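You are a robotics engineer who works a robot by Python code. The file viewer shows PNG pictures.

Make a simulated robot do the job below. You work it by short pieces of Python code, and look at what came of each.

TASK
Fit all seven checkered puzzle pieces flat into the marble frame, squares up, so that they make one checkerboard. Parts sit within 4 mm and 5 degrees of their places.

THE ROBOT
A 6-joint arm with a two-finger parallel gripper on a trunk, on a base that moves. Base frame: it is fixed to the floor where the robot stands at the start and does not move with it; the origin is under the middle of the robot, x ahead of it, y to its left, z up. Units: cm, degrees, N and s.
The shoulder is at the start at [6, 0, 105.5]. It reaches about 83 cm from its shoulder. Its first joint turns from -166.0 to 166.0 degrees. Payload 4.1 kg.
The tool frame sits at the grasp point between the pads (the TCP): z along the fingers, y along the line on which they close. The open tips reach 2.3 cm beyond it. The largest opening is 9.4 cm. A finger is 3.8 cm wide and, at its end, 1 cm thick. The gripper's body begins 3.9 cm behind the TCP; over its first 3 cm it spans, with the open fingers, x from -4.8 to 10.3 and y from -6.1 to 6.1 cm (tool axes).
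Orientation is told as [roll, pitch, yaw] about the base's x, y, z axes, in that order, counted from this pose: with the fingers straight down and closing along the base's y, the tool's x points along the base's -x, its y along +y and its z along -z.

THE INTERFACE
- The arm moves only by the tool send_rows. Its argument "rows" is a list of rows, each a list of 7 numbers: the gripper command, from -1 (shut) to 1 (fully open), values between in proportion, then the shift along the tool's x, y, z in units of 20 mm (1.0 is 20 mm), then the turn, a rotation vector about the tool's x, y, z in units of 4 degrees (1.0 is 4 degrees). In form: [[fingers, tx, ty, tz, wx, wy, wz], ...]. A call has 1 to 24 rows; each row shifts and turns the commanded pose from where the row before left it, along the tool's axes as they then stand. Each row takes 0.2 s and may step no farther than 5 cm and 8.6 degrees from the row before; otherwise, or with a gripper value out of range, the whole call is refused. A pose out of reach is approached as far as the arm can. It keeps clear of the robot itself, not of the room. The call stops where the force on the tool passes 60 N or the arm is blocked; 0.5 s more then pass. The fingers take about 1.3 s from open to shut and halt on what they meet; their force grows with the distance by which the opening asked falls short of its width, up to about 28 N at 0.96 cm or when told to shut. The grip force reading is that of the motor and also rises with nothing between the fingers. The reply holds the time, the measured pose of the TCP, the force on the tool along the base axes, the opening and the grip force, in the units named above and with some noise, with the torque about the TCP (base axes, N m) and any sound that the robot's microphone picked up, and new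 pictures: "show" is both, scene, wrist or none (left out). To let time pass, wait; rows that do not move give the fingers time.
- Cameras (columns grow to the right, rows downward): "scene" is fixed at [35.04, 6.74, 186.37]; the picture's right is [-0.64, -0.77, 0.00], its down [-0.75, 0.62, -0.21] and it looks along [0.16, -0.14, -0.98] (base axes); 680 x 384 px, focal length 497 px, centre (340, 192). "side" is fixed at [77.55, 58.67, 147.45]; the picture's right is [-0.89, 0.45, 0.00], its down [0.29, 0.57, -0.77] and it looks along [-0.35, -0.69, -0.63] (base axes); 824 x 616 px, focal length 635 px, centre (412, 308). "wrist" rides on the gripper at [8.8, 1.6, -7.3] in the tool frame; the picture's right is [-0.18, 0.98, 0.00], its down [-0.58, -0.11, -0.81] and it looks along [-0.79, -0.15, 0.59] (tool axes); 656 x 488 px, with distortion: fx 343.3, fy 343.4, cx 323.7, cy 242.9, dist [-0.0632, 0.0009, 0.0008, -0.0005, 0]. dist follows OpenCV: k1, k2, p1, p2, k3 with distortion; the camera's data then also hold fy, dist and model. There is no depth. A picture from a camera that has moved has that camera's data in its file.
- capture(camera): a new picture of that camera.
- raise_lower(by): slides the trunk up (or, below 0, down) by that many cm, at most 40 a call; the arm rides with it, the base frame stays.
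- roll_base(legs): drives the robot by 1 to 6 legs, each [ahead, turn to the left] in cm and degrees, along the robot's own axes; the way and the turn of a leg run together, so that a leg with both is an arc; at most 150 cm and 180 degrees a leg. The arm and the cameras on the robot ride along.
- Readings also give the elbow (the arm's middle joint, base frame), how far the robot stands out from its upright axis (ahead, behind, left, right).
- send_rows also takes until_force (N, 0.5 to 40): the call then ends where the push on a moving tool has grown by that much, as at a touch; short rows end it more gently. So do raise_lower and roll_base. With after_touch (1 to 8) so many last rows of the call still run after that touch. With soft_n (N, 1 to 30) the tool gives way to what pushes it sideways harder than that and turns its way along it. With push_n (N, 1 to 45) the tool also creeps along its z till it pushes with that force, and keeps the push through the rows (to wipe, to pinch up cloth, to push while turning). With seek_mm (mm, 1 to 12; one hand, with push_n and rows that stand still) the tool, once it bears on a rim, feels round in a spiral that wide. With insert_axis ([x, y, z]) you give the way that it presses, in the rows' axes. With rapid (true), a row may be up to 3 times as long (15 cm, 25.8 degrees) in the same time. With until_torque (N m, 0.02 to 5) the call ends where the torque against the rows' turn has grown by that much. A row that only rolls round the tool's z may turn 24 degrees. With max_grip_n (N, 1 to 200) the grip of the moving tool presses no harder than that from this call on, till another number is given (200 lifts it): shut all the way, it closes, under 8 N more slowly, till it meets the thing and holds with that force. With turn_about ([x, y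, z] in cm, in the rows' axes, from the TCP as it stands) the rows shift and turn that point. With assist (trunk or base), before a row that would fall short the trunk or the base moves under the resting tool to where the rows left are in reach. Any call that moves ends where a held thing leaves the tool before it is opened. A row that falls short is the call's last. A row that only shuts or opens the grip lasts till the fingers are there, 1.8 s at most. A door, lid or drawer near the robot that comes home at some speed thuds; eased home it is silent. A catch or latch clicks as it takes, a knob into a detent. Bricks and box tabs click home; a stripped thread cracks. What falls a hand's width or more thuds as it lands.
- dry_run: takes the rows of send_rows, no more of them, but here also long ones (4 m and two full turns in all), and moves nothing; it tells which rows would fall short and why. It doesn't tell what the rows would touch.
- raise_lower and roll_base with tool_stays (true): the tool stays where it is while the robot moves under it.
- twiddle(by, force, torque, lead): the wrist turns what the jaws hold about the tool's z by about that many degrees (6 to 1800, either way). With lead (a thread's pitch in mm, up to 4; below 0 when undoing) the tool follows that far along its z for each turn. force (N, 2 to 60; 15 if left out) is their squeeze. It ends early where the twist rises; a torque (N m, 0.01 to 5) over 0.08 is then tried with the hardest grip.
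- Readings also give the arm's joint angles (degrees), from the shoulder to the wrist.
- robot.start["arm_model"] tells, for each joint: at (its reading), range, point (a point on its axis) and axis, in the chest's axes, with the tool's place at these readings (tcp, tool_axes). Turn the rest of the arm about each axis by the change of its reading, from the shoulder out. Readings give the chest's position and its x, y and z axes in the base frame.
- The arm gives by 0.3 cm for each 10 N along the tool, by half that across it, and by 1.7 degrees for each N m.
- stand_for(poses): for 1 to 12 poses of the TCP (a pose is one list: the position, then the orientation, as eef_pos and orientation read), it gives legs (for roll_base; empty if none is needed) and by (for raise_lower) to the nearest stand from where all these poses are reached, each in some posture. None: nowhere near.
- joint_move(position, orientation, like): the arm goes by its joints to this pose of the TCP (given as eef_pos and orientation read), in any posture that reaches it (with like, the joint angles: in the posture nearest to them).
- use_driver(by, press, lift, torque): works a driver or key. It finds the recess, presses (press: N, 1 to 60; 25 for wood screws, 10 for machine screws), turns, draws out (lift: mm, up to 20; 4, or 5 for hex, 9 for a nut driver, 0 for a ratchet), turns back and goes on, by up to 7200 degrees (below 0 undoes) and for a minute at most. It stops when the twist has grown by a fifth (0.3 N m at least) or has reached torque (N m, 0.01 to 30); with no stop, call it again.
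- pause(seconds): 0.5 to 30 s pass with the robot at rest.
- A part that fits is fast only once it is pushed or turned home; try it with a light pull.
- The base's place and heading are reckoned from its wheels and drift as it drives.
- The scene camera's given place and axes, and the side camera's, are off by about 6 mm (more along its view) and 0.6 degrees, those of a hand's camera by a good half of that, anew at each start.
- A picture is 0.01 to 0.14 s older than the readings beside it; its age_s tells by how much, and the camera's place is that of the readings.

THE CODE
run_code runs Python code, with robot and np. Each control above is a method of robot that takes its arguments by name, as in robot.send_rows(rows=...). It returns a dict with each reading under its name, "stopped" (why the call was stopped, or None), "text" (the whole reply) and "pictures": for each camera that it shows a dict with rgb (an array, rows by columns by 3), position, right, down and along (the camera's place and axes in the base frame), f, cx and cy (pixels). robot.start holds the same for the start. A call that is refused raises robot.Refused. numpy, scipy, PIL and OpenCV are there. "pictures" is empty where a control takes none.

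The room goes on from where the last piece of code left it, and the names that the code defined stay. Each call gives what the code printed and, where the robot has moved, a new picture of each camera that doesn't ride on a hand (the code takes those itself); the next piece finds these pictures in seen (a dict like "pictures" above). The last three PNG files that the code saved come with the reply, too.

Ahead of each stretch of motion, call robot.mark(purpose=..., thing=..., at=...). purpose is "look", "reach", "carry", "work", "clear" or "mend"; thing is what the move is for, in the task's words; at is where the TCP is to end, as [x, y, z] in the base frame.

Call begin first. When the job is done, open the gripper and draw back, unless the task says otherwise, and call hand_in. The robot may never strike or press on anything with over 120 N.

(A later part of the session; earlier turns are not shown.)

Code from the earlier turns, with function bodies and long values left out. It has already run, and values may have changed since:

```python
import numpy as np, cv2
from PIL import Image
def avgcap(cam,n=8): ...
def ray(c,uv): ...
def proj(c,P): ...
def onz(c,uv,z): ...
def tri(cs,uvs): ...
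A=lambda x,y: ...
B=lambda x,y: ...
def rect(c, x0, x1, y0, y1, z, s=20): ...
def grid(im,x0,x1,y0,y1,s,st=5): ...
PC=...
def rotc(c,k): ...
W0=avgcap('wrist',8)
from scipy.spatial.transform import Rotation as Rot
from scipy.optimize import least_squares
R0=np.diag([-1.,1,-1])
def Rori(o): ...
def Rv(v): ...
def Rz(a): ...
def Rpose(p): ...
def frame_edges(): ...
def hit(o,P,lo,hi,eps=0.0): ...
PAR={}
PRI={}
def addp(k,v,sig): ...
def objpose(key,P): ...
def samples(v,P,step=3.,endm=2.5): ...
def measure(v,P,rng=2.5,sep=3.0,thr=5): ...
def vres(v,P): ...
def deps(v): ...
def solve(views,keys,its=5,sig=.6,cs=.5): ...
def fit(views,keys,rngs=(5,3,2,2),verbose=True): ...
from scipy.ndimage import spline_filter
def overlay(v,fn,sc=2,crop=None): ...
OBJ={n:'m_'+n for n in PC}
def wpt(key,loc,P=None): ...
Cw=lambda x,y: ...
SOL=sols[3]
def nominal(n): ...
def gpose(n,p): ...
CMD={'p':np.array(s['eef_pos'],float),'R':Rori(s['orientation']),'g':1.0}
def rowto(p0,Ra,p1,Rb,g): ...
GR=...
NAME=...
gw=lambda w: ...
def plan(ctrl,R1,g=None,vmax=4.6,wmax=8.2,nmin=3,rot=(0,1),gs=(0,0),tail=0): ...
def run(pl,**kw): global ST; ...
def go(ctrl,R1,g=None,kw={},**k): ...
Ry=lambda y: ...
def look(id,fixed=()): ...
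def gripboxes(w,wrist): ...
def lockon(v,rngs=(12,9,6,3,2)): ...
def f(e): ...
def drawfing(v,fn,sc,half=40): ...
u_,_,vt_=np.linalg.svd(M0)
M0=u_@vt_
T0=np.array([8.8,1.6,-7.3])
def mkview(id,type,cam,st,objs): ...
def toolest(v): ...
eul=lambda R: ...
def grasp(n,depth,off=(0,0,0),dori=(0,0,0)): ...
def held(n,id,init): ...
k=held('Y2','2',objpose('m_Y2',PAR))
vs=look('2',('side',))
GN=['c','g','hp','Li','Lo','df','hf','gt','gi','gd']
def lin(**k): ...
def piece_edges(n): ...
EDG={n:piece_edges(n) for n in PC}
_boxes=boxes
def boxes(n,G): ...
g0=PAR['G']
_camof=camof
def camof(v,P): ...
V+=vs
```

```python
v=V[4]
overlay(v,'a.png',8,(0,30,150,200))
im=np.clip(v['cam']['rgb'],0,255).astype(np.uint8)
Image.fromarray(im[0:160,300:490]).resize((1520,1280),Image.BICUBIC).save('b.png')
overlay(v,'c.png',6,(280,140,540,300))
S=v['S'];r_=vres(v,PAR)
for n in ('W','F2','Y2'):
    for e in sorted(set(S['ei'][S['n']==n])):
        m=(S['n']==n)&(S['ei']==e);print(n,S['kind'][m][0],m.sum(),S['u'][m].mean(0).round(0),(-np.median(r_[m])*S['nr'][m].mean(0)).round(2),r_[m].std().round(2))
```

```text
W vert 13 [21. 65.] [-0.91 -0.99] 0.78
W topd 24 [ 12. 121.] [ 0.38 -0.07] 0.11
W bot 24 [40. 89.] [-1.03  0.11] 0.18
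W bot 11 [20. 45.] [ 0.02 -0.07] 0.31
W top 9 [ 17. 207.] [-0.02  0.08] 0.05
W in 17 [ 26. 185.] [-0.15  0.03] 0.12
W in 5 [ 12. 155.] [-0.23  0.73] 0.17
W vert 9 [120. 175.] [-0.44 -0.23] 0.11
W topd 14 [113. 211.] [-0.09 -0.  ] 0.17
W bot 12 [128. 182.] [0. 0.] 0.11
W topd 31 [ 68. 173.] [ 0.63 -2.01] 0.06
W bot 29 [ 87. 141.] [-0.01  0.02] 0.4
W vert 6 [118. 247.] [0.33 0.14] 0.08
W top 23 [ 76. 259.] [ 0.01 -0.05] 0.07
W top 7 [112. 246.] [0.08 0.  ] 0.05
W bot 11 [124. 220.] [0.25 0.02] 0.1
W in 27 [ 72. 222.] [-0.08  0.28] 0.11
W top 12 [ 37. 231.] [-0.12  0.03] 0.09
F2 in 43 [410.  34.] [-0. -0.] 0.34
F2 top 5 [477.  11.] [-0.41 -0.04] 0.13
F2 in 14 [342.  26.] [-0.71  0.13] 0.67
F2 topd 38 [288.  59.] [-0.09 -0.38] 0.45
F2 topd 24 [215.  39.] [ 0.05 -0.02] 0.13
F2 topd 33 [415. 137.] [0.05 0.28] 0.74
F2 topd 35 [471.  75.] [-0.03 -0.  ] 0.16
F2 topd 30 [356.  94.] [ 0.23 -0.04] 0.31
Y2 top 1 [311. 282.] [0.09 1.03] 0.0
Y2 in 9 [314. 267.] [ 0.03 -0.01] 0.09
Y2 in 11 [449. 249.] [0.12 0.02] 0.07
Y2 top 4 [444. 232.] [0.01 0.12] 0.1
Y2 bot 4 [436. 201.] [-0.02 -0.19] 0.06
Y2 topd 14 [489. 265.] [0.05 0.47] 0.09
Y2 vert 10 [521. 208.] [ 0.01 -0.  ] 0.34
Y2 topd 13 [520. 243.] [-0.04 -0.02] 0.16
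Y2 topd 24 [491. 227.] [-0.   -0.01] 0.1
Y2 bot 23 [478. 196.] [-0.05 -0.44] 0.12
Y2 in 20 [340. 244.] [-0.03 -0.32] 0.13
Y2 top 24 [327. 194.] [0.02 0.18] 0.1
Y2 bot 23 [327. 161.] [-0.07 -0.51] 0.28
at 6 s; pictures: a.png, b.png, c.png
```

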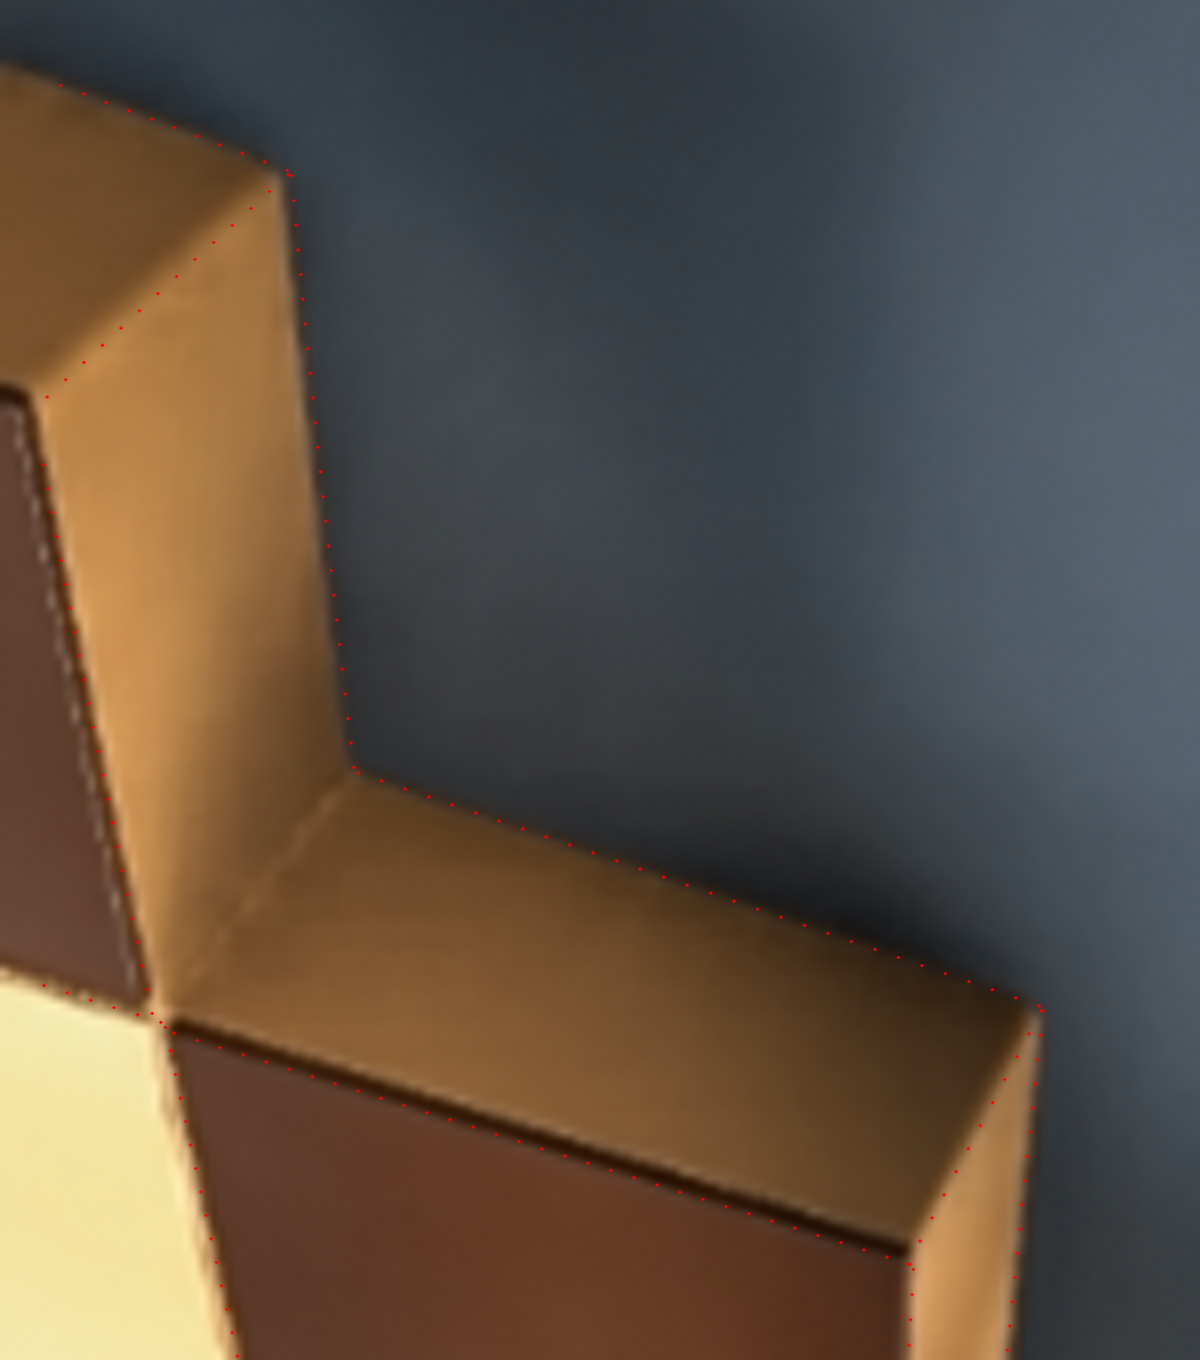

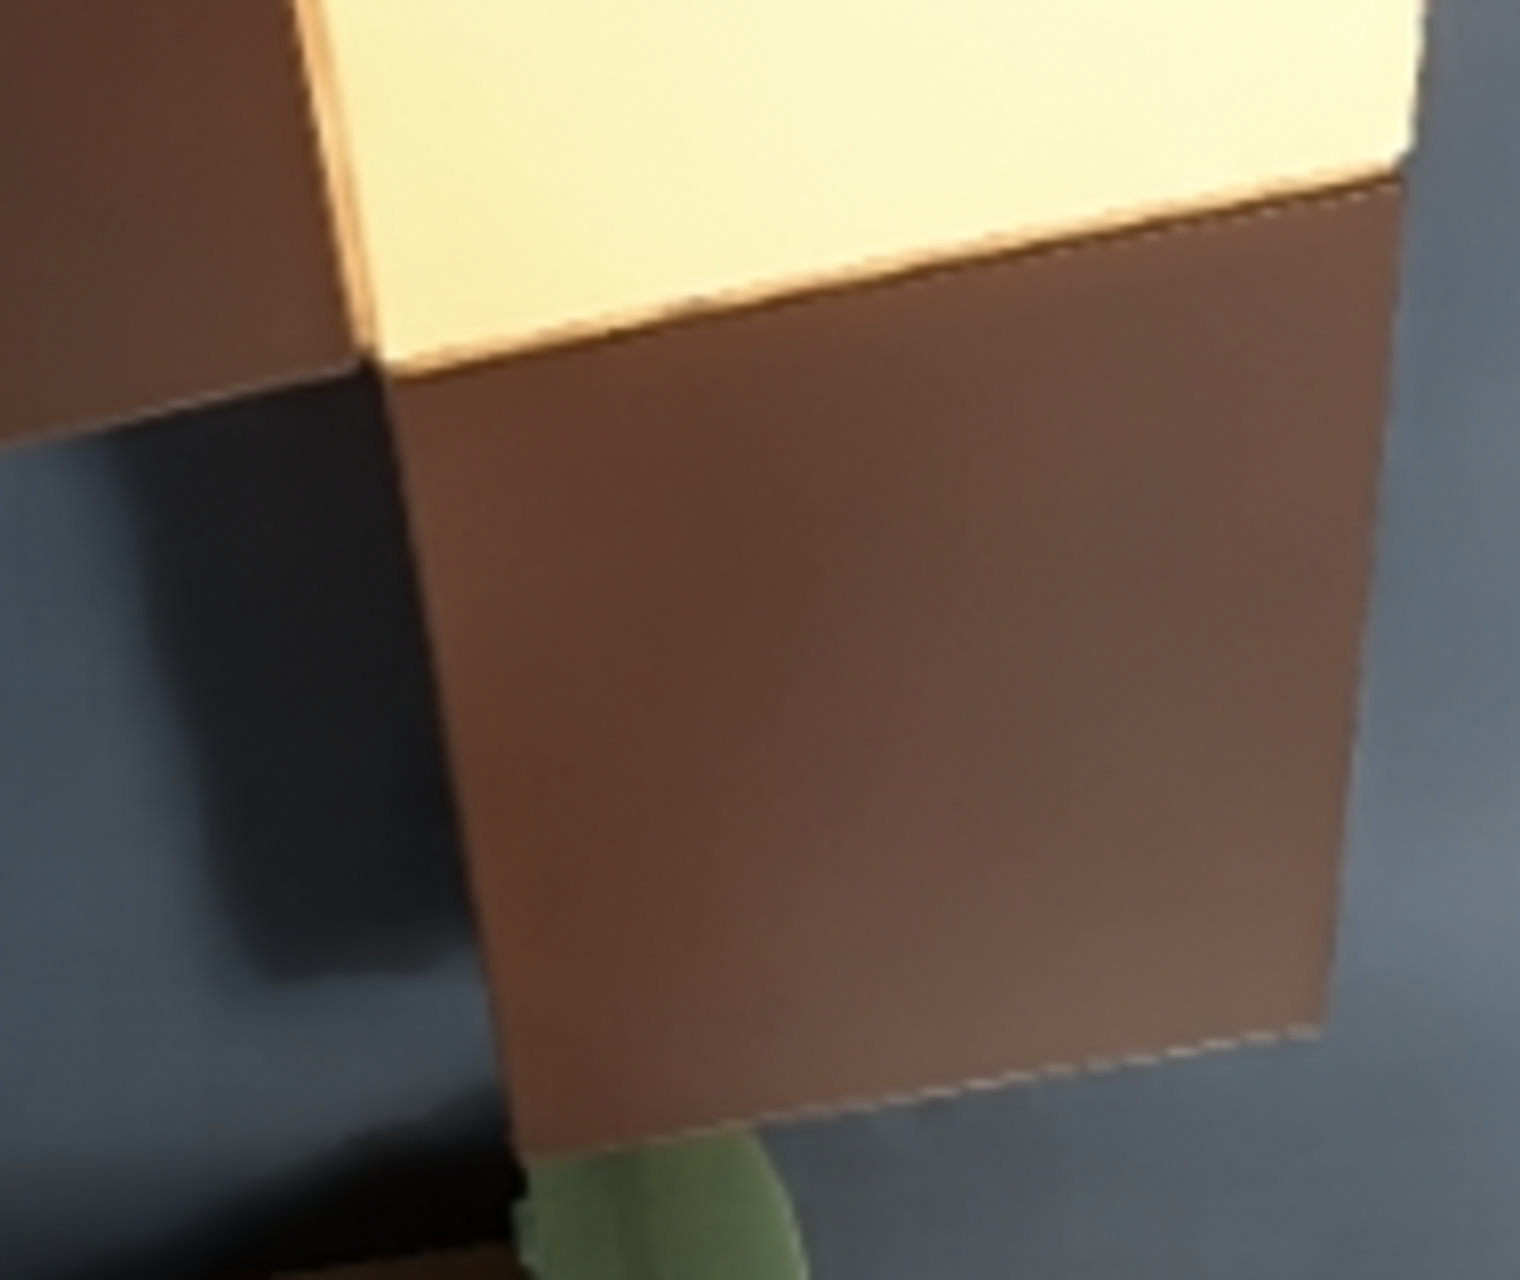

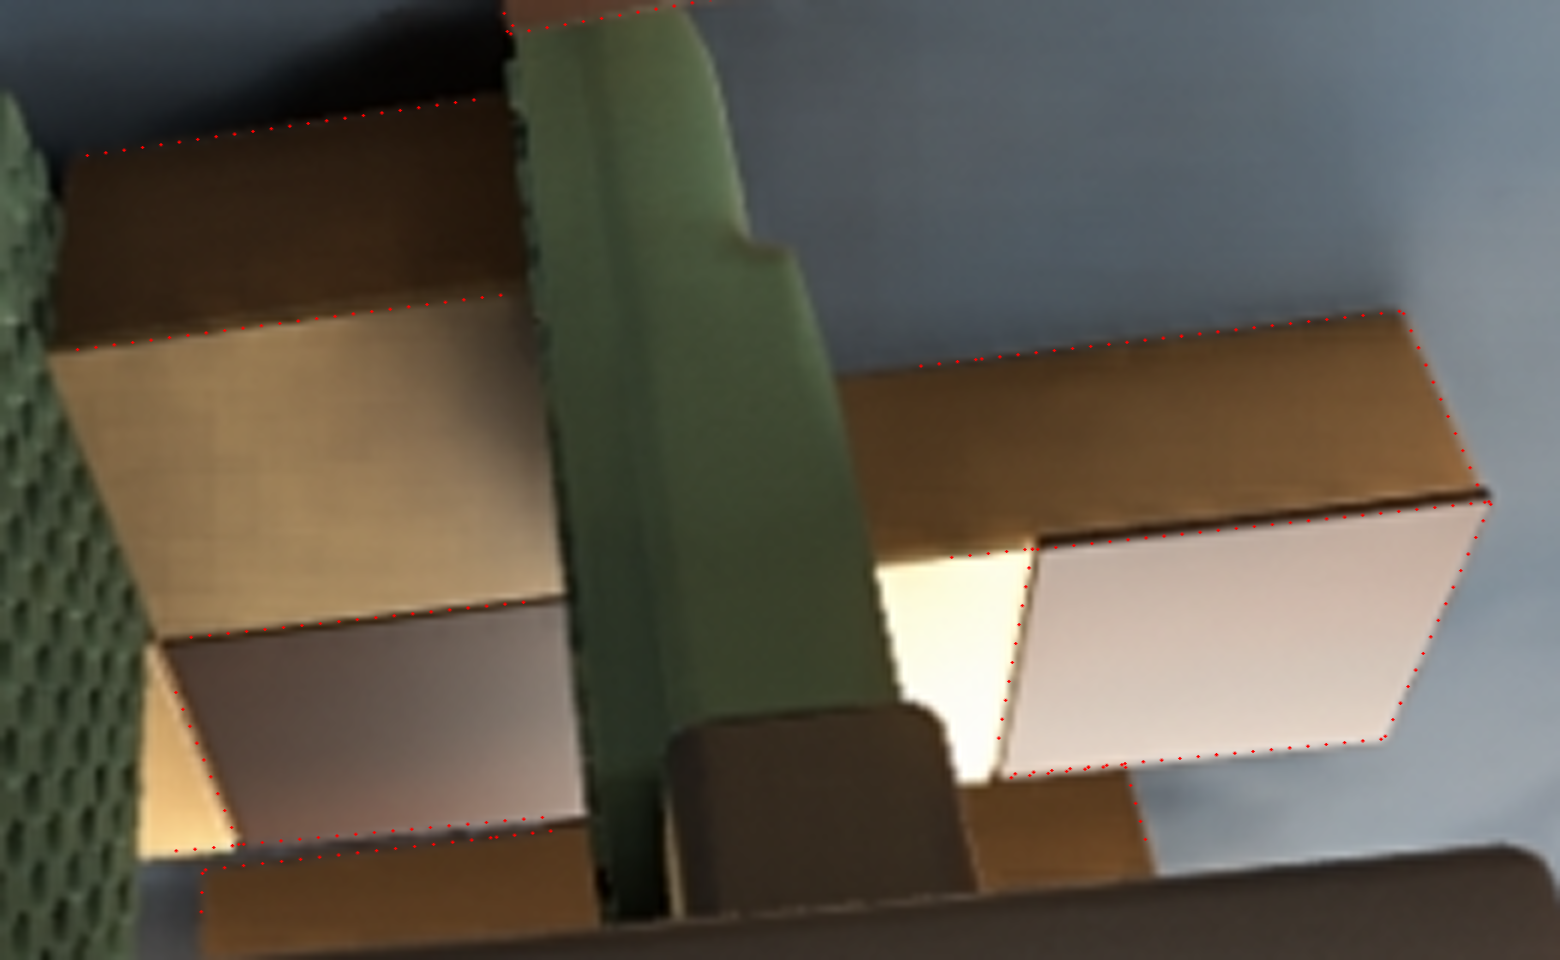

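```python
def objRT(key,P,v):
    if key.startswith('t_'):
        n=P[v['nk']];R=Rv(n[3:])@v['R']@R0;p=P[key];return R@Rpose(p),v['tcp']+n[:3]+R@p[:3]
    ps=objpose(key,P);return Rpose(ps),ps[:3]
def piece_edges(n):
    cs=PC[n];E=[];Z=lin();Zb=lin(hp=-1);seenv=set()
    for (i,j),dark in cs.items():
        for d in [(1,0),(0,1),(-1,0),(0,-1)]:
            t=(-d[1],d[0])
            def tile(gn,z=Z): return tuple(np.array([lin(c=i+d[0]/2+s*t[0]/2,**{gn:-d[0]-s*t[0]}),lin(c=j+d[1]/2+s*t[1]/2,**{gn:-d[1]-s*t[1]}),z]) for s in(-1,1))
            if (i+d[0],j+d[1]) in cs:
                if not dark:
                    E.append(('inf',)+tile('gt')+(d,.6,99));E.append(('in',)+tile('gi')+(d,-.5,.6));E.append(('inn',)+tile('gt',lin(c=-.01))+(d,-99,-.5))
            else:
                ends=[]
                for s in(-1,1):
                    a=(i+s*t[0],j+s*t[1]) in cs; b=(i+s*t[0]+d[0],j+s*t[1]+d[1]) in cs
                    e=-1 if not a else (1 if b else 0)
                    X=lin(c=i+d[0]/2+s*t[0]/2,g=-d[0]+e*s*t[0]);Y=lin(c=j+d[1]/2+s*t[1]/2,g=-d[1]+e*s*t[1])
                    ends.append((X,Y))
                    if e==-1 and (X[0],Y[0]) not in seenv:
                        seenv.add((X[0],Y[0]));E.append(('vert',np.array([X,Y,Z]),np.array([X,Y,Zb]),d,-99,99))
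                if dark: E.append(('topd',)+tile('gd')+(d,0,99));E.append(('topdn',)+tile('gd',lin(c=-.013))+(d,-99,0))
                else: E.append(('top',)+tile('gt')+(d,0,99));E.append(('topn',)+tile('gt',lin(c=-.005))+(d,-99,0))
                E.append(('bot',)+tuple(np.array([X,Y,Zb]) for X,Y in ends)+(d,-99,0))
    return E
EDG={n:piece_edges(n) for n in PC};EDG['frame']=[e+((1,0),-99,99) for e in frame_edges()]
KW={'wrist':dict(inf=.9,inn=.5,topd=1,topdn=.25,top=1,topn=.8,bot=.5,vert=.4,fti=1,fto=1,fbi=.3,fbo=.3,**{'in':.6}),
    'fix':dict(inf=1,inn=1,topd=1,topdn=.7,top=1,topn=1,bot=.7,vert=.6,fti=1,fto=1,fbi=.6,fbo=.6,**{'in':1})}
def samples(v,P,step=3.,endm=2.5):
    c=camof(v,P);G=P['G'];out=[];H,W=c['rgb'].shape[:2]
    for n,key in v['objs'].items():
        R,T=objRT(key,P,v)
        for ei,(kind,a,b,d,lo,hi) in enumerate(EDG[n]):
            Pa,Pb=R@(a@G)+T,R@(b@G)+T
            ry=((Pa+Pb)/2-c['position'])@R;sl=(ry[0]*d[0]+ry[1]*d[1])/abs(ry[2])
            if not lo<=sl<hi: continue
            ts=np.linspace(0,1,60);Q=Pa+ts[:,None]*(Pb-Pa);D=Q-c['position'];ok=D@c['along']/np.linalg.norm(D,axis=1)>0.55
            if ok.sum()<2: continue
            ts=ts[ok];u=proj(c,Q[ok]);L=np.r_[0,np.cumsum(np.linalg.norm(np.diff(u,axis=0),axis=1))]
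            if L[-1]<2*endm+.5: continue
            k=max(1,int((L[-1]-2*endm)/step)+1);ls=np.linspace(endm,L[-1]-endm,k) if k>1 else np.array([L[-1]/2])
            t=np.interp(ls,L,ts);Q=Pa+t[:,None]*(Pb-Pa);u=proj(c,Q);tg=proj(c,Q+1e-3*(Pb-Pa))-u;tg/=np.linalg.norm(tg,axis=1,keepdims=True)
            for q in range(k): out.append((n,kind,ei,a+t[q]*(b-a),Q[q],u[q],tg[q]))
    S={k:np.array([o[i] for o in out]) for i,k in enumerate(['n','kind','ei','A','Q','u','tg'])}
    ok=(S['u'][:,0]>5)&(S['u'][:,0]<W-6)&(S['u'][:,1]>5)&(S['u'][:,1]<H-6)
    for n,key in v['objs'].items():
        R,T=objRT(key,P,v);o=(c['position']-T)@R;Q=(S['Q']-T)@R;G2=G.copy();G2[1]=max(G[1],G[7],G[9])
        for lo,hi in boxes(n,G2): ok&=~(hit(o,Q,lo,hi,0.004)&~((S['n']==n)&(S['kind']=='inn')))
    o=(c['position']-v['tcp'])@v['R'];Q=(S['Q']-v['tcp'])@v['R']
    for lo,hi in gripboxes(v['w'],v['type']=='wrist'): ok&=~hit(o,Q,lo,hi)
    if v['type']!='wrist':
        wr=v['tcp']-v['R'][:,2]*17.7;el=np.array(v['elbow']);sh=np.array([6,0,105.5])
        D=S['Q']-c['position'];D/=np.linalg.norm(D,axis=1,keepdims=True)
        for a,b in((wr,el+[0,0,3]),(el,sh)):
            for t in np.linspace(0,1,14):
                q=a+t*(b-a)-c['position'];ok&=np.linalg.norm(np.cross(D,q),axis=1)>6.5
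    return {k:x[ok] for k,x in S.items()}
_measure=measure
def measure(v,P,rng=2.5,**k):
    _measure(v,P,rng,**k);S=v['S'];w=KW['wrist' if v['type']=='wrist' else 'fix']
    S['wt']=np.clip(S['st']/30,.2,1)*np.array([w[q] for q in S['kind']])
    if v['type']=='wrist': S['wt']*=np.clip(np.linalg.norm(S['Q']-camof(v,P)['position'],axis=1)/16,.5,1.3)
    else: S['wt']*=2.5
def vres(v,P):
    S=v['S'];L=S['A']@P['G'];Q=np.zeros_like(L)
    for n,key in v['objs'].items():
        i=v['idx'][n]
        if len(i): R,T=objRT(key,P,v);Q[i]=L[i]@R.T+T
    return ((proj(camof(v,P),Q)-S['m'])*S['nr']).sum(1)+P['cam_'+v['type']][6]*S['sg']
def deps(v): return {'G','zm','zf','cam_'+v['type'],v.get('nk','n_'+v['id'])}|set(v['objs'].values())
def look(id,fixed=()):
    vs=[mkview('w'+id,'wrist',avgcap('wrist',4),ST,OBJ)]
    for t in fixed: vs.append(mkview(t+id,t,avgcap(t,4),ST,OBJ))
    for v in vs: v['nk']='n_w'+id
    return vs
del PAR['h_Y2_2'];addp('m_Y2g',PAR['m_Y2'],[.5,.5,3])
for v in V[4:]: v['objs']['Y2']='m_Y2g';v['nk']='n_w2'
fit(V,list(PAR),rngs=(3,2))
for v in V:
    r_=vres(v,PAR);print(v['id'],{str(k):round(float(np.median(abs(r_[v['S']['kind']==k]))),2) for k in set(v['S']['kind'])})
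def topose(R,T):
    z=R[:,2];tv=np.degrees(np.cross([0,0,1],z));Q=Rv(tv).T@R;return np.r_[T,np.degrees(np.arctan2(Q[1,0],Q[0,0])),tv[:2]]
def attach(n,v):
    p,R=toolest(v);R=R@R0;Rp,T=objRT(v['objs'][n],PAR,v);addp('t_'+n,topose(R.T@Rp,R.T@(T-p)),[.05,.05,.05,.3,.4,.4]);OBJ[n]='t_'+n;print('in hand',PAR['t_'+n].round(3))
attach('Y2',V[4])
```

```text
sc0 403 mad 0.05; sd0 1136 mad 0.06; w0 646 mad 0.11; w1 943 mad 0.21; w2 801 mad 0.24; side2 819 mad 0.06; 
G [ 3.     0.057  1.741 18.071 22.052  0.808  1.719  0.019 -0.009  0.029] +- [0.004 0.004 0.007 0.025 0.028 0.012 0.01  0.003 0.003 0.002]
zm [82.704] +- [0.094]
zf [83.831] +- [0.095]
frame [ 58.353 -26.167  -2.903] +- [0.109 0.079 0.073]
m_H [64.02  14.484  2.207] +- [0.098 0.067 0.086]
m_P [64.3    6.612  2.649] +- [0.099 0.068 0.103]
m_F1 [63.38  -6.062 32.271] +- [0.101 0.071 0.094]
m_Y2 [57.893 12.565  0.06 ] +- [0.096 0.064 0.087]
m_F2 [44.095 18.298  1.699] +- [0.094 0.063 0.085]
m_W [ 45.736   3.474 -39.383] +- [0.096 0.062 0.085]
m_Y1 [37.865 -5.77   5.094] +- [0.099 0.064 0.109]
cam_scene [ 0.155 -0.458  0.222  0.194  0.799  0.145  0.228] +- [0.147 0.165 0.153 0.078 0.074 0.069 0.037]
cam_side [-0.29   0.058  0.132 -0.12   0.292  0.004  0.408] +- [0.119 0.091 0.128 0.019 0.057 0.046 0.035]
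cam_wrist [-0.17  -0.229 -0.433  0.008 -0.559  0.097  0.152 -0.071 -0.078  0.224 -0.064] +- [0.049 0.078 0.096 0.124 0.088 0.072 0.058 0.48  0.437 0.68  0.07 ]
n_w0 [ 0.015 -0.004  0.015 -0.077 -0.001 -0.029] +- [0.039 0.039 0.034 0.066 0.066 0.067]
n_w1 [-0.015  0.006 -0.041 -0.029 -0.016 -0.062] +- [0.033 0.033 0.029 0.063 0.063 0.064]
n_w2 [-0.006  0.008  0.063  0.108  0.032  0.042] +- [0.033 0.033 0.031 0.064 0.067 0.065]
m_Y2g [57.878 12.565 -0.207] +- [0.097 0.065 0.101]
sc0 {'bot': 0.25, 'topd': 0.07, 'top': 0.06, 'in': 0.04, 'topdn': 0.45, 'fti': 0.04, 'fto': 0.04}
sd0 {'bot': 0.05, 'fbo': 0.02, 'vert': 0.11, 'inn': 0.07, 'inf': 0.14, 'topd': 0.08, 'top': 0.04, 'in': 0.04, 'topdn': 0.2, 'fti': 0.03, 'fto': 0.04, 'topn': 0.05, 'fbi': 0.05}
w0 {'bot': 0.12, 'fbo': 0.39, 'vert': 0.19, 'inn': 0.05, 'inf': 0.07, 'topd': 0.08, 'top': 0.06, 'topdn': 0.54, 'in': 0.2, 'fti': 0.11, 'fto': 0.09, 'topn': 0.06, 'fbi': 0.88}
w1 {'bot': 0.29, 'fbo': 0.11, 'vert': 0.25, 'inn': 0.48, 'inf': 0.08, 'topd': 0.17, 'top': 0.06, 'topdn': 0.59, 'in': 0.17, 'fti': 0.14, 'fto': 0.14, 'topn': 0.29}
w2 {'bot': 0.32, 'fbo': 0.24, 'vert': 0.15, 'inn': 0.66, 'inf': 0.11, 'topd': 0.18, 'top': 0.06, 'in': 0.1, 'topdn': 1.01, 'fto': 0.2, 'topn': 0.55}
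side2 {'bot': 0.05, 'fbo': 0.02, 'vert': 0.11, 'inn': 0.07, 'inf': 0.12, 'topd': 0.09, 'top': 0.04, 'in': 0.03, 'topdn': 0.18, 'fti': 0.04, 'fto': 0.05, 'topn': 0.06, 'fbi': 0.04}
in hand [ 3.63  -3.009 -1.103 -0.048  0.192  0.067]
at 6 s; pictures: none, as the robot has not moved
```

```python
def toolfor(n,d=(0,0,0),dyaw=0):
    # tool pose that puts held piece n at its place plus d (frame axes)
    fk=OBJ['frame'];k,a,b=SOL[n][:3];G=PAR['G'];c=G[0]
    T=wpt(fk,[(a-2.5)*c+d[0],(b-2.5)*c+d[1],-G[5]+G[2]+d[2]]);Rp=Rz(PAR[fk][2]+90*k+dyaw)
    h=PAR['t_'+n];R=Rp@Rpose(h).T;return T-R@h[:3],R@R0
def inframe(n,v,key=None):
    # offsets of each cell from its nominal place, frame axes, mm
    fk=v['objs']['frame'];k,a,b=SOL[n][:3];G=PAR['G'];c=G[0];R,T=objRT(key or v['objs'][n],PAR,v);Rf,Tf=objRT(fk,PAR,v);o=[]
    for ce in PC[n]:
        q=rotc(ce,k);o.append(Rf.T@(R@np.array([ce[0]*c,ce[1]*c,0])+T-Tf)-[(q[0]+a-2.5)*c,(q[1]+b-2.5)*c,G[2]-G[5]])
    o=np.array(o)*10;ps=topose(Rf.T@R@Rz(-90*k),np.zeros(3))
    print('%-2s offset mm'%n,o.mean(0).round(2),'z range',o[:,2].min().round(2),o[:,2].max().round(2),'yaw,tilt',ps[3:].round(2));return o.mean(0)/10,ps[3:]
def carry(n,d,up=10,up2=10,**k):
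    p,R=toolfor(n,d);robot.mark(purpose='carry',thing=NAME[n],at=toolfor(n)[0].round(2).tolist())
    pl=plan([CMD['p']+[0,0,up],p+[0,0,up2],p],R,rot=(.07,.88),**k)
    t=robot.dry_run(rows=pl[0])['text'];assert t=='every row is in reach',t
    run(pl)
def check(n,id,fixed=('side',),extra=()):
    vs=look(id,fixed);h=PAR['t_'+n].copy();k='t_'+n+'_'+id;addp(k,h,[.1,.1,.1,.5,2,2])
    for v in vs: v['objs'][n]=k
    fit(vs,['n_w'+id,k]+list(extra),rngs=(8,5,3,2));print('slip',(PAR[k]-h).round(3));p,R=toolest(vs[0]);print('tool - cmd',(p-CMD['p']).round(3),(eul(R)-eul(CMD['R'])).round(2))
    inframe(n,vs[0]);inframe(n,vs[0],'t_'+n);overlay(vs[0],'a.png',3,(0,0,656,330));return vs
p,R=toolfor('Y2');print(p,eul(R),np.hypot(p[0]-6,p[1]))
carry('Y2',(-.45,.45,.4),vmax=4.2)
vs=check('Y2','3',('side','scene'))
```

```text
[ 61.98552825 -30.84687141  85.85181342] [-0.192218   -0.06721538 -2.85503991] 63.92111427044118
16 rows; cmd [ 61.56 -30.37  86.25] [-0.19 -0.07 -2.86] | at [61.54, -30.57, 86.29] [-0.1, 0.1, -2.9] F [-0.1, 0.5, -1.2] M [-0.02, 0.01, 0.04] w 2.86 28.4 stopped None
{"joints allow a turn about the tool's z of": [190.0, -140.0]}
w3 562 mad 0.14; side3 960 mad 0.06; scene3 304 mad 0.05; 
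n_w3 [ 0.063  0.009 -0.034 -0.052  0.005 -0.047] +- [0.015 0.01  0.007 0.051 0.07  0.056]
t_Y2_3 [ 3.596 -3.015 -1.117 -0.166  0.338  0.736] +- [0.028 0.008 0.024 0.206 0.169 0.259]
slip [-0.034 -0.005 -0.014 -0.118  0.146  0.668]
tool - cmd [ 0.045 -0.186  0.004] [ 0.04  0.17 -0.09]
Y2 offset mm [-4.23  2.58  4.  ] z range 3.78 4.31 yaw,tilt [-0.21  0.19  0.84]
Y2 offset mm [-3.97  2.62  3.96] z range 3.91 4.02 yaw,tilt [-0.09  0.04  0.17]
at 10 s; pictures: scene, side, a.png
```

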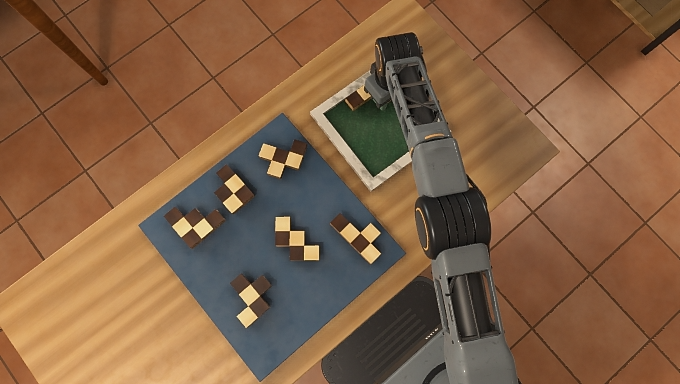

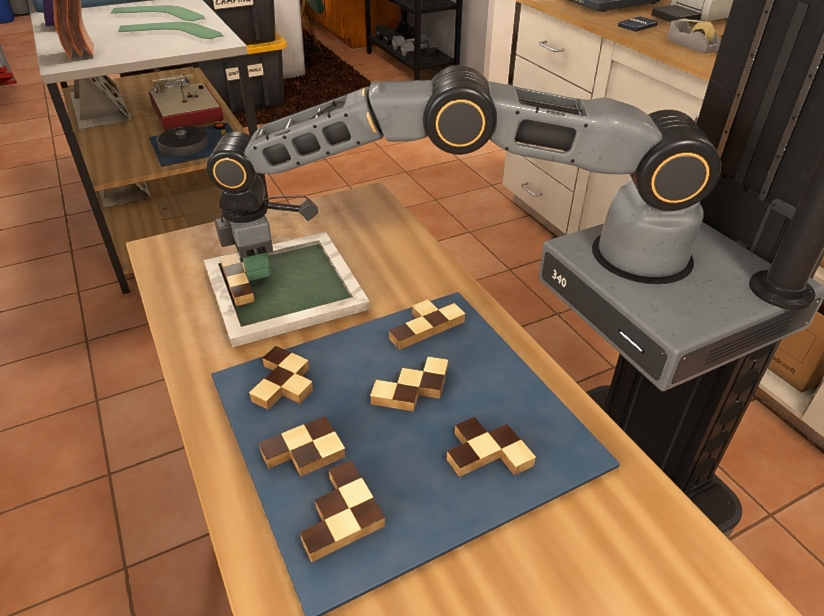

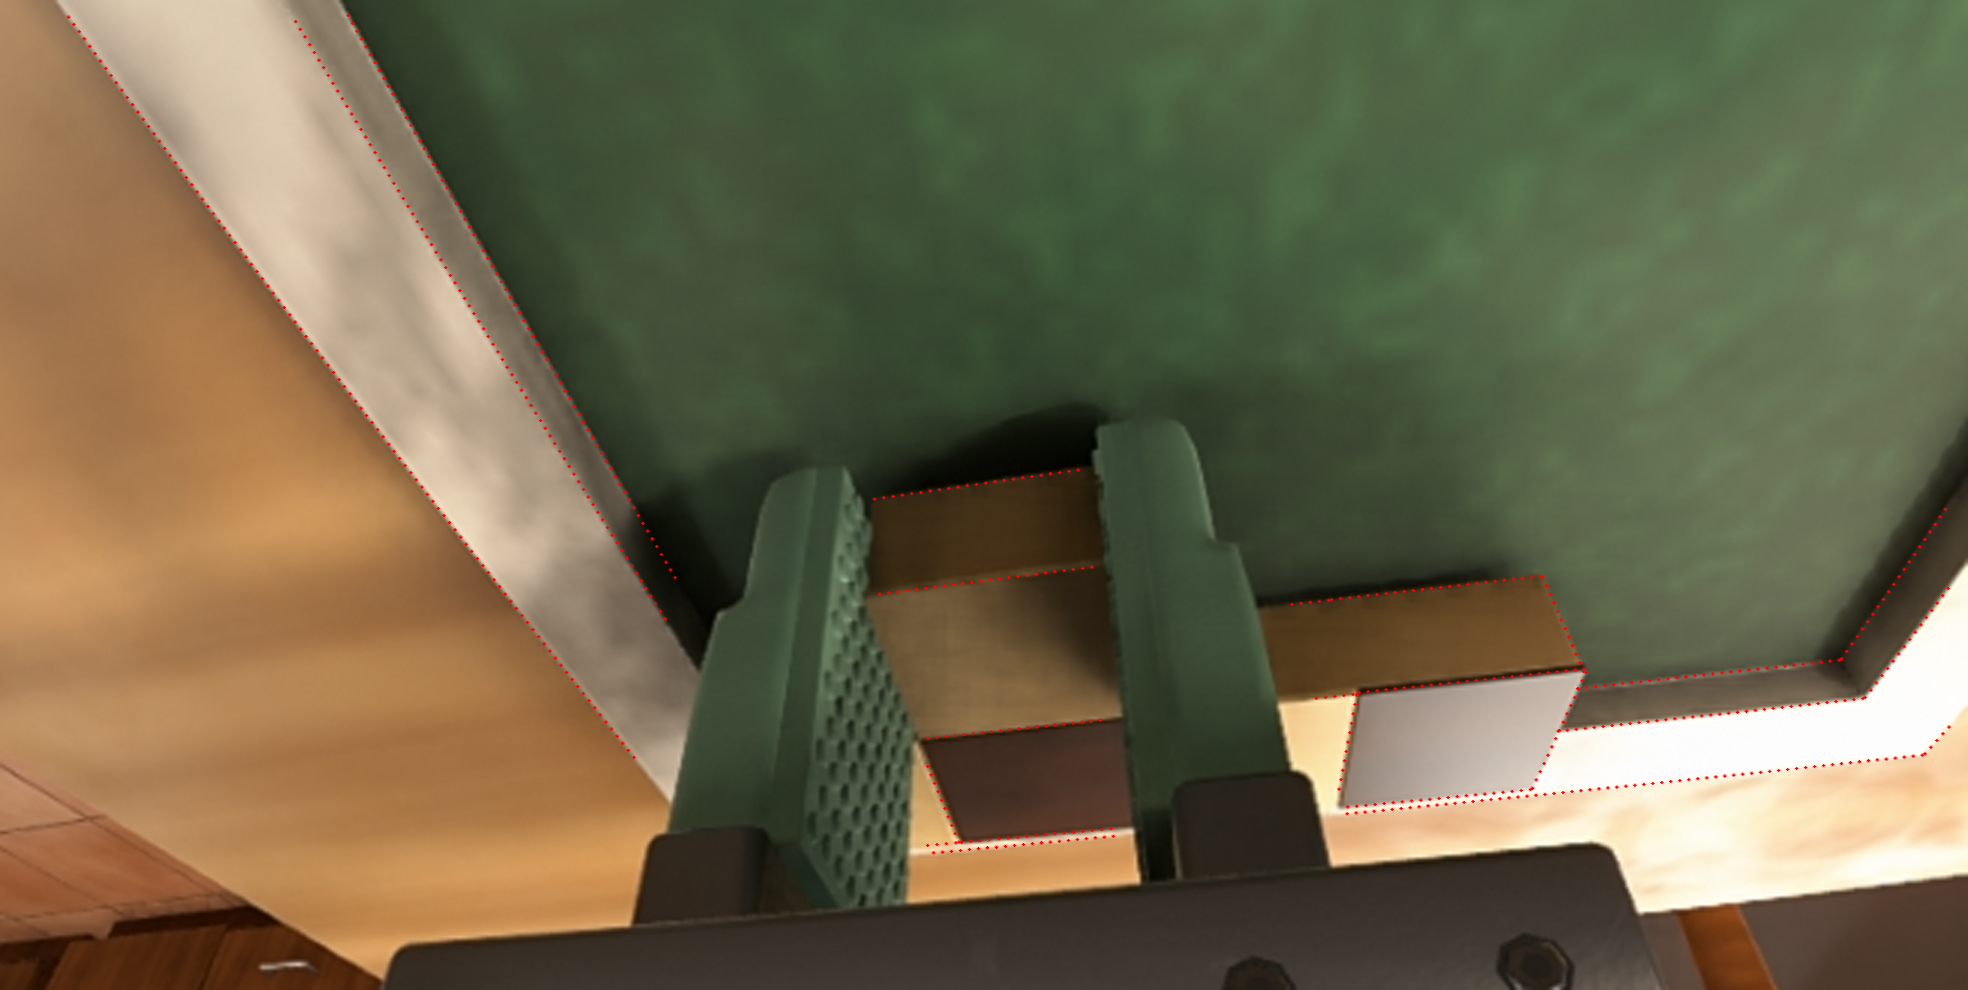

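```python
for v in vs: v['objs']['Y2']='t_Y2'
V+=vs
def nudge(d,dyaw=0,about=None,via=None,n=3,tail=2,kw={},tilt=(0,0)):
    Rf=Rz(PAR[OBJ['frame']][2]);p=CMD['p']+Rf@np.array(d,float);Q=Rv(Rf@[tilt[0],tilt[1],0])@Rz(dyaw)
    if about is not None: p=p+(Q-np.eye(3))@(CMD['p']-about)
    ct=[CMD['p']+Rf@np.array(q,float) for q in (via or [])]+[p]
    return go(ct,Q@CMD['R'],nmin=n,tail=tail,kw=kw)
nudge((.48,-.34,-.38))
vs=check('Y2','4',('side','scene'))
```

```text
5 rows; cmd [ 62.02 -30.74  85.87] [-0.19 -0.07 -2.86] | at [61.98, -30.87, 85.94] [-0.1, 0.1, -2.9] F [-0.6, -0.5, -0.7] M [-0.01, 0.02, 0.01] w 2.86 28.1 stopped None
{'mean force': [0.1, 0.37, -0.28], "joints allow a turn about the tool's z of": [190.0, -140.0]}
w4 639 mad 0.14; side4 940 mad 0.06; scene4 307 mad 0.06; 
n_w4 [ 0.03  -0.008 -0.02  -0.061 -0.03  -0.071] +- [0.013 0.009 0.008 0.033 0.057 0.046]
t_Y2_4 [ 3.625 -3.008 -1.108  0.007  0.262  0.23 ] +- [0.03  0.007 0.021 0.22  0.142 0.158]
slip [-0.005  0.001 -0.005  0.056  0.069  0.162]
tool - cmd [-0.011 -0.14   0.048] [ 0.03  0.13 -0.12]
Y2 offset mm [ 0.17 -0.35  0.64] z range 0.54 0.74 yaw,tilt [-0.06  0.1   0.3 ]
Y2 offset mm [ 0.26 -0.36  0.62] z range 0.58 0.67 yaw,tilt [-0.12  0.03  0.13]
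at 11 s; pictures: scene, side, a.png
```

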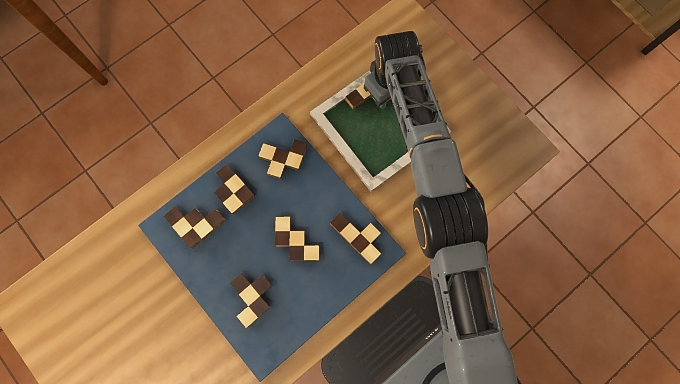

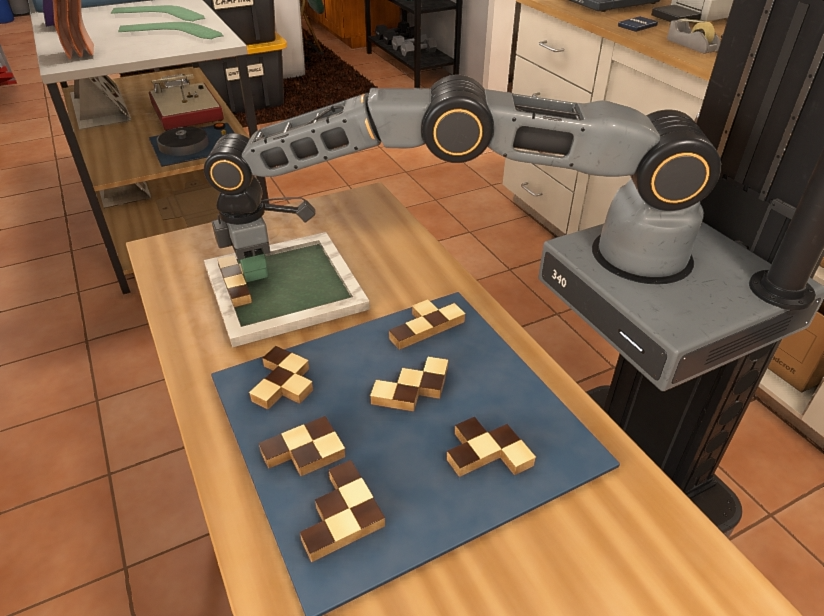

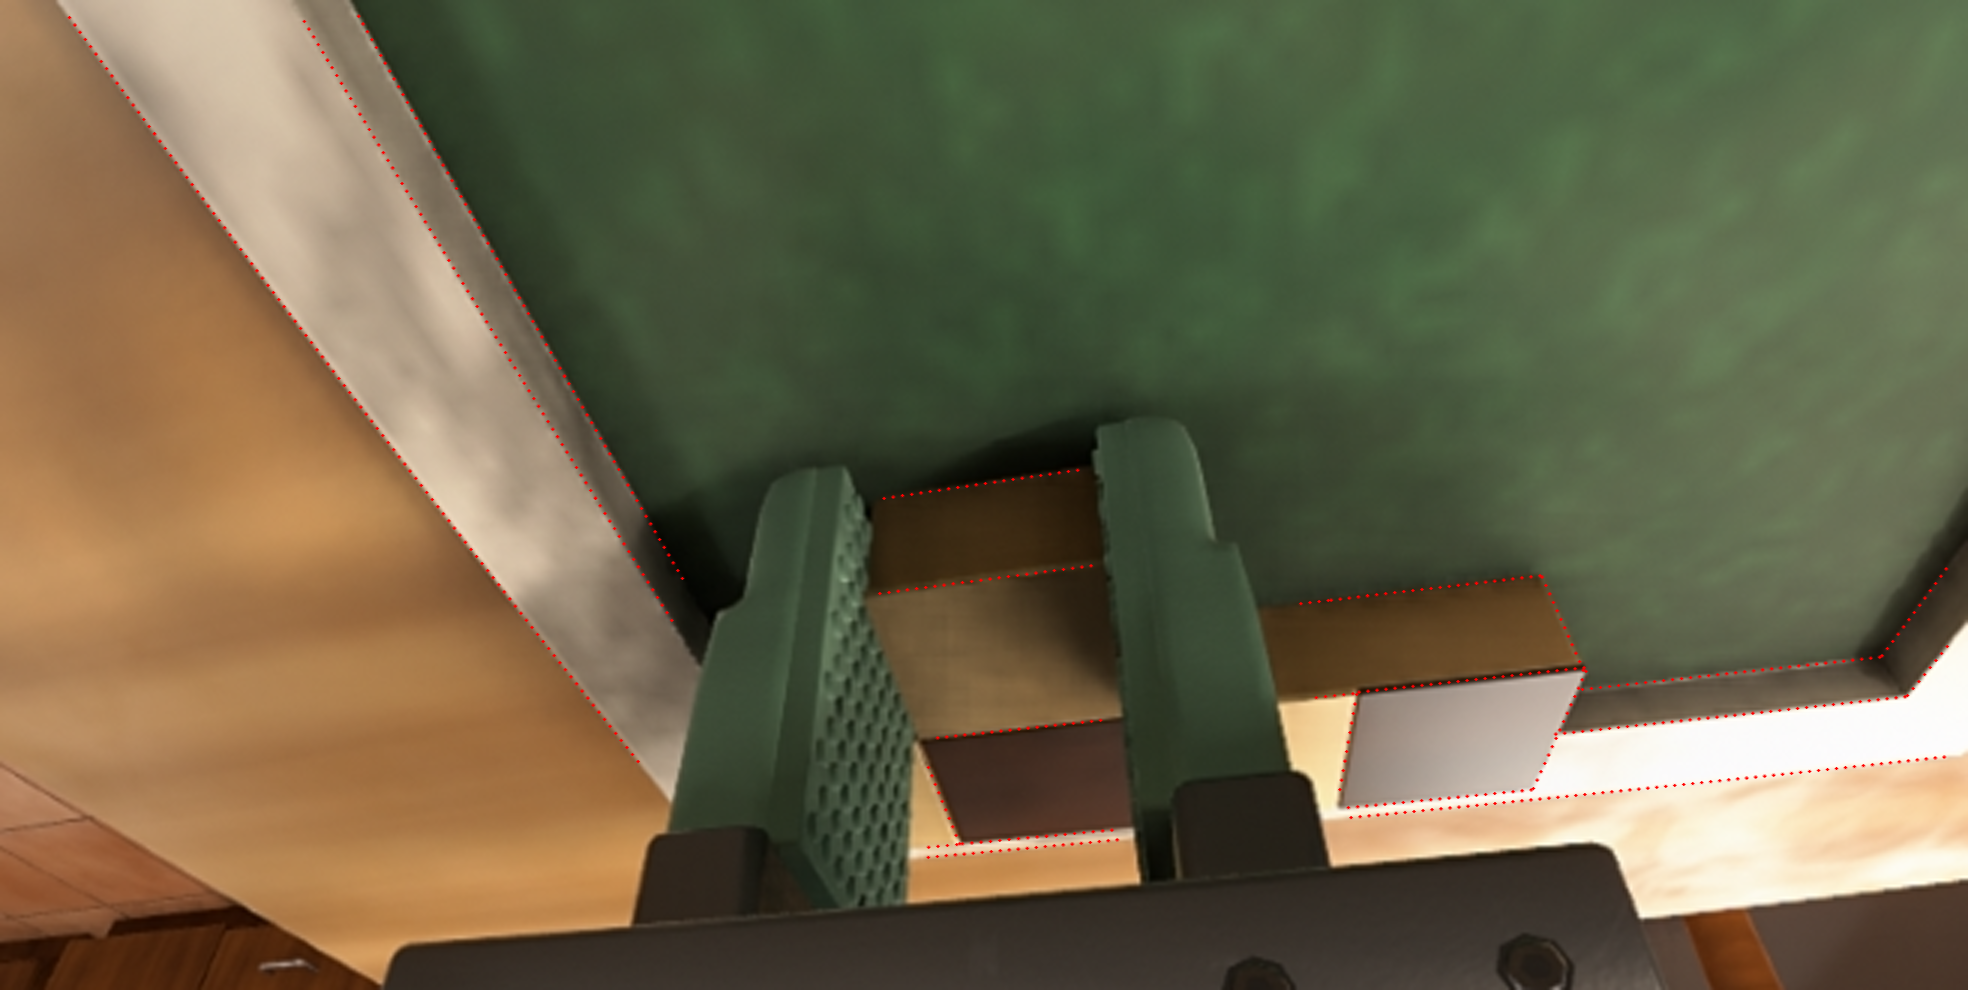

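```python
def setdown(n,d,dw=1.2):
    Rf=Rz(PAR[OBJ['frame']][2]);p=CMD['p']+Rf@np.array(d,float);g=gw(GR[n][2]*3+dw)
    rows=[rowto(CMD['p'],CMD['R'],p,CMD['R'],-1),[-1,0,0,0,0,0,0]] if np.any(d) else []
    if rows: run((rows,[p],CMD['R'],-1.))
    robot.mark(purpose='clear',thing=NAME[n],at=p.round(2).tolist())
    run(([[g,0,0,0,0,0,0]],[p],CMD['R'],g))
    addp('f_'+n,nominal(n),[.3,.3,2]);OBJ[n]='f_'+n
def reach(n,up=9,dw=1.4,zh=88.3):
    a=gpose(n,PAR['m_'+n]);p=np.array([a[0],a[1],zh]);robot.mark(purpose='reach',thing=NAME[n],at=[round(a[0],2),round(a[1],2),86.0])
    go([CMD['p']+[0,0,up],p+[0,0,4],p],Ry(a[2]),gw(GR[n][2]*3+dw),rot=(.07,.93),gs=(.1,.5))
def prelook(n,id,fixed=('side','scene')):
    vs=look(id,fixed);fk=[k for k in OBJ.values() if k.startswith('f_')]
    fit(vs,['n_w'+id]+fk,rngs=(8,5,3,2));p,R=toolest(vs[0]);print('tool - cmd',(p-CMD['p']).round(3),(eul(R)-eul(CMD['R'])).round(2))
    for m,k in OBJ.items():
        if k.startswith('f_'): inframe(m,vs[0])
    overlay(vs[0],'a.png',3,(0,0,656,330));return vs
setdown('Y2',(.04,-.04,-.07))
assert ST['grip_width']>3.6
reach('F2');vs=prelook('F2','5')
```

```text
2 rows; cmd [ 62.06 -30.78  85.8 ] [-0.19 -0.07 -2.86] | at [62.13, -30.93, 85.98] [-0.1, 0.0, -2.9] F [-0.7, 0.6, 1.1] M [-0.05, -0.04, 0.05] w 2.86 27.9 stopped None
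{"joints allow a turn about the tool's z of": [190.0, -140.0]}
1 rows; cmd [ 62.06 -30.78  85.8 ] [-0.19 -0.07 -2.86] | at [62.19, -30.81, 85.92] [-0.1, 0.0, -2.9] F [0.8, -0.2, -1.7] M [0.01, 0.01, 0.02] w 4.25 0.1 stopped None
{'mean force': [-0.53, -0.13, 0.19], "joints allow a turn about the tool's z of": [190.0, -140.0]}
15 rows; cmd [43.3  19.77 88.3 ] [0.  0.  1.7] | at [43.36, 19.67, 88.26] [-0.2, -0.1, 1.3] F [-0.2, 0.3, 0.3] M [0.01, -0.01, -0.01] w 7.39 0.1 stopped None
{"joints allow a turn about the tool's z of": [140.0, -200.0]}
w5 587 mad 0.20; side5 960 mad 0.06; scene5 358 mad 0.06; 
n_w5 [ 0.009  0.049  0.094  0.007 -0.086  0.11 ] +- [0.012 0.005 0.008 0.027 0.038 0.029]
f_Y2 [ 65.415 -34.001  -3.386] +- [0.015 0.011 0.14 ]
tool - cmd [ 0.067 -0.056  0.054] [-0.2  -0.19 -0.29]
Y2 offset mm [-0.14  0.38  0.  ] z range 0.0 0.0 yaw,tilt [-0.48  0.    0.  ]
at 15 s; pictures: scene, side, a.png
```

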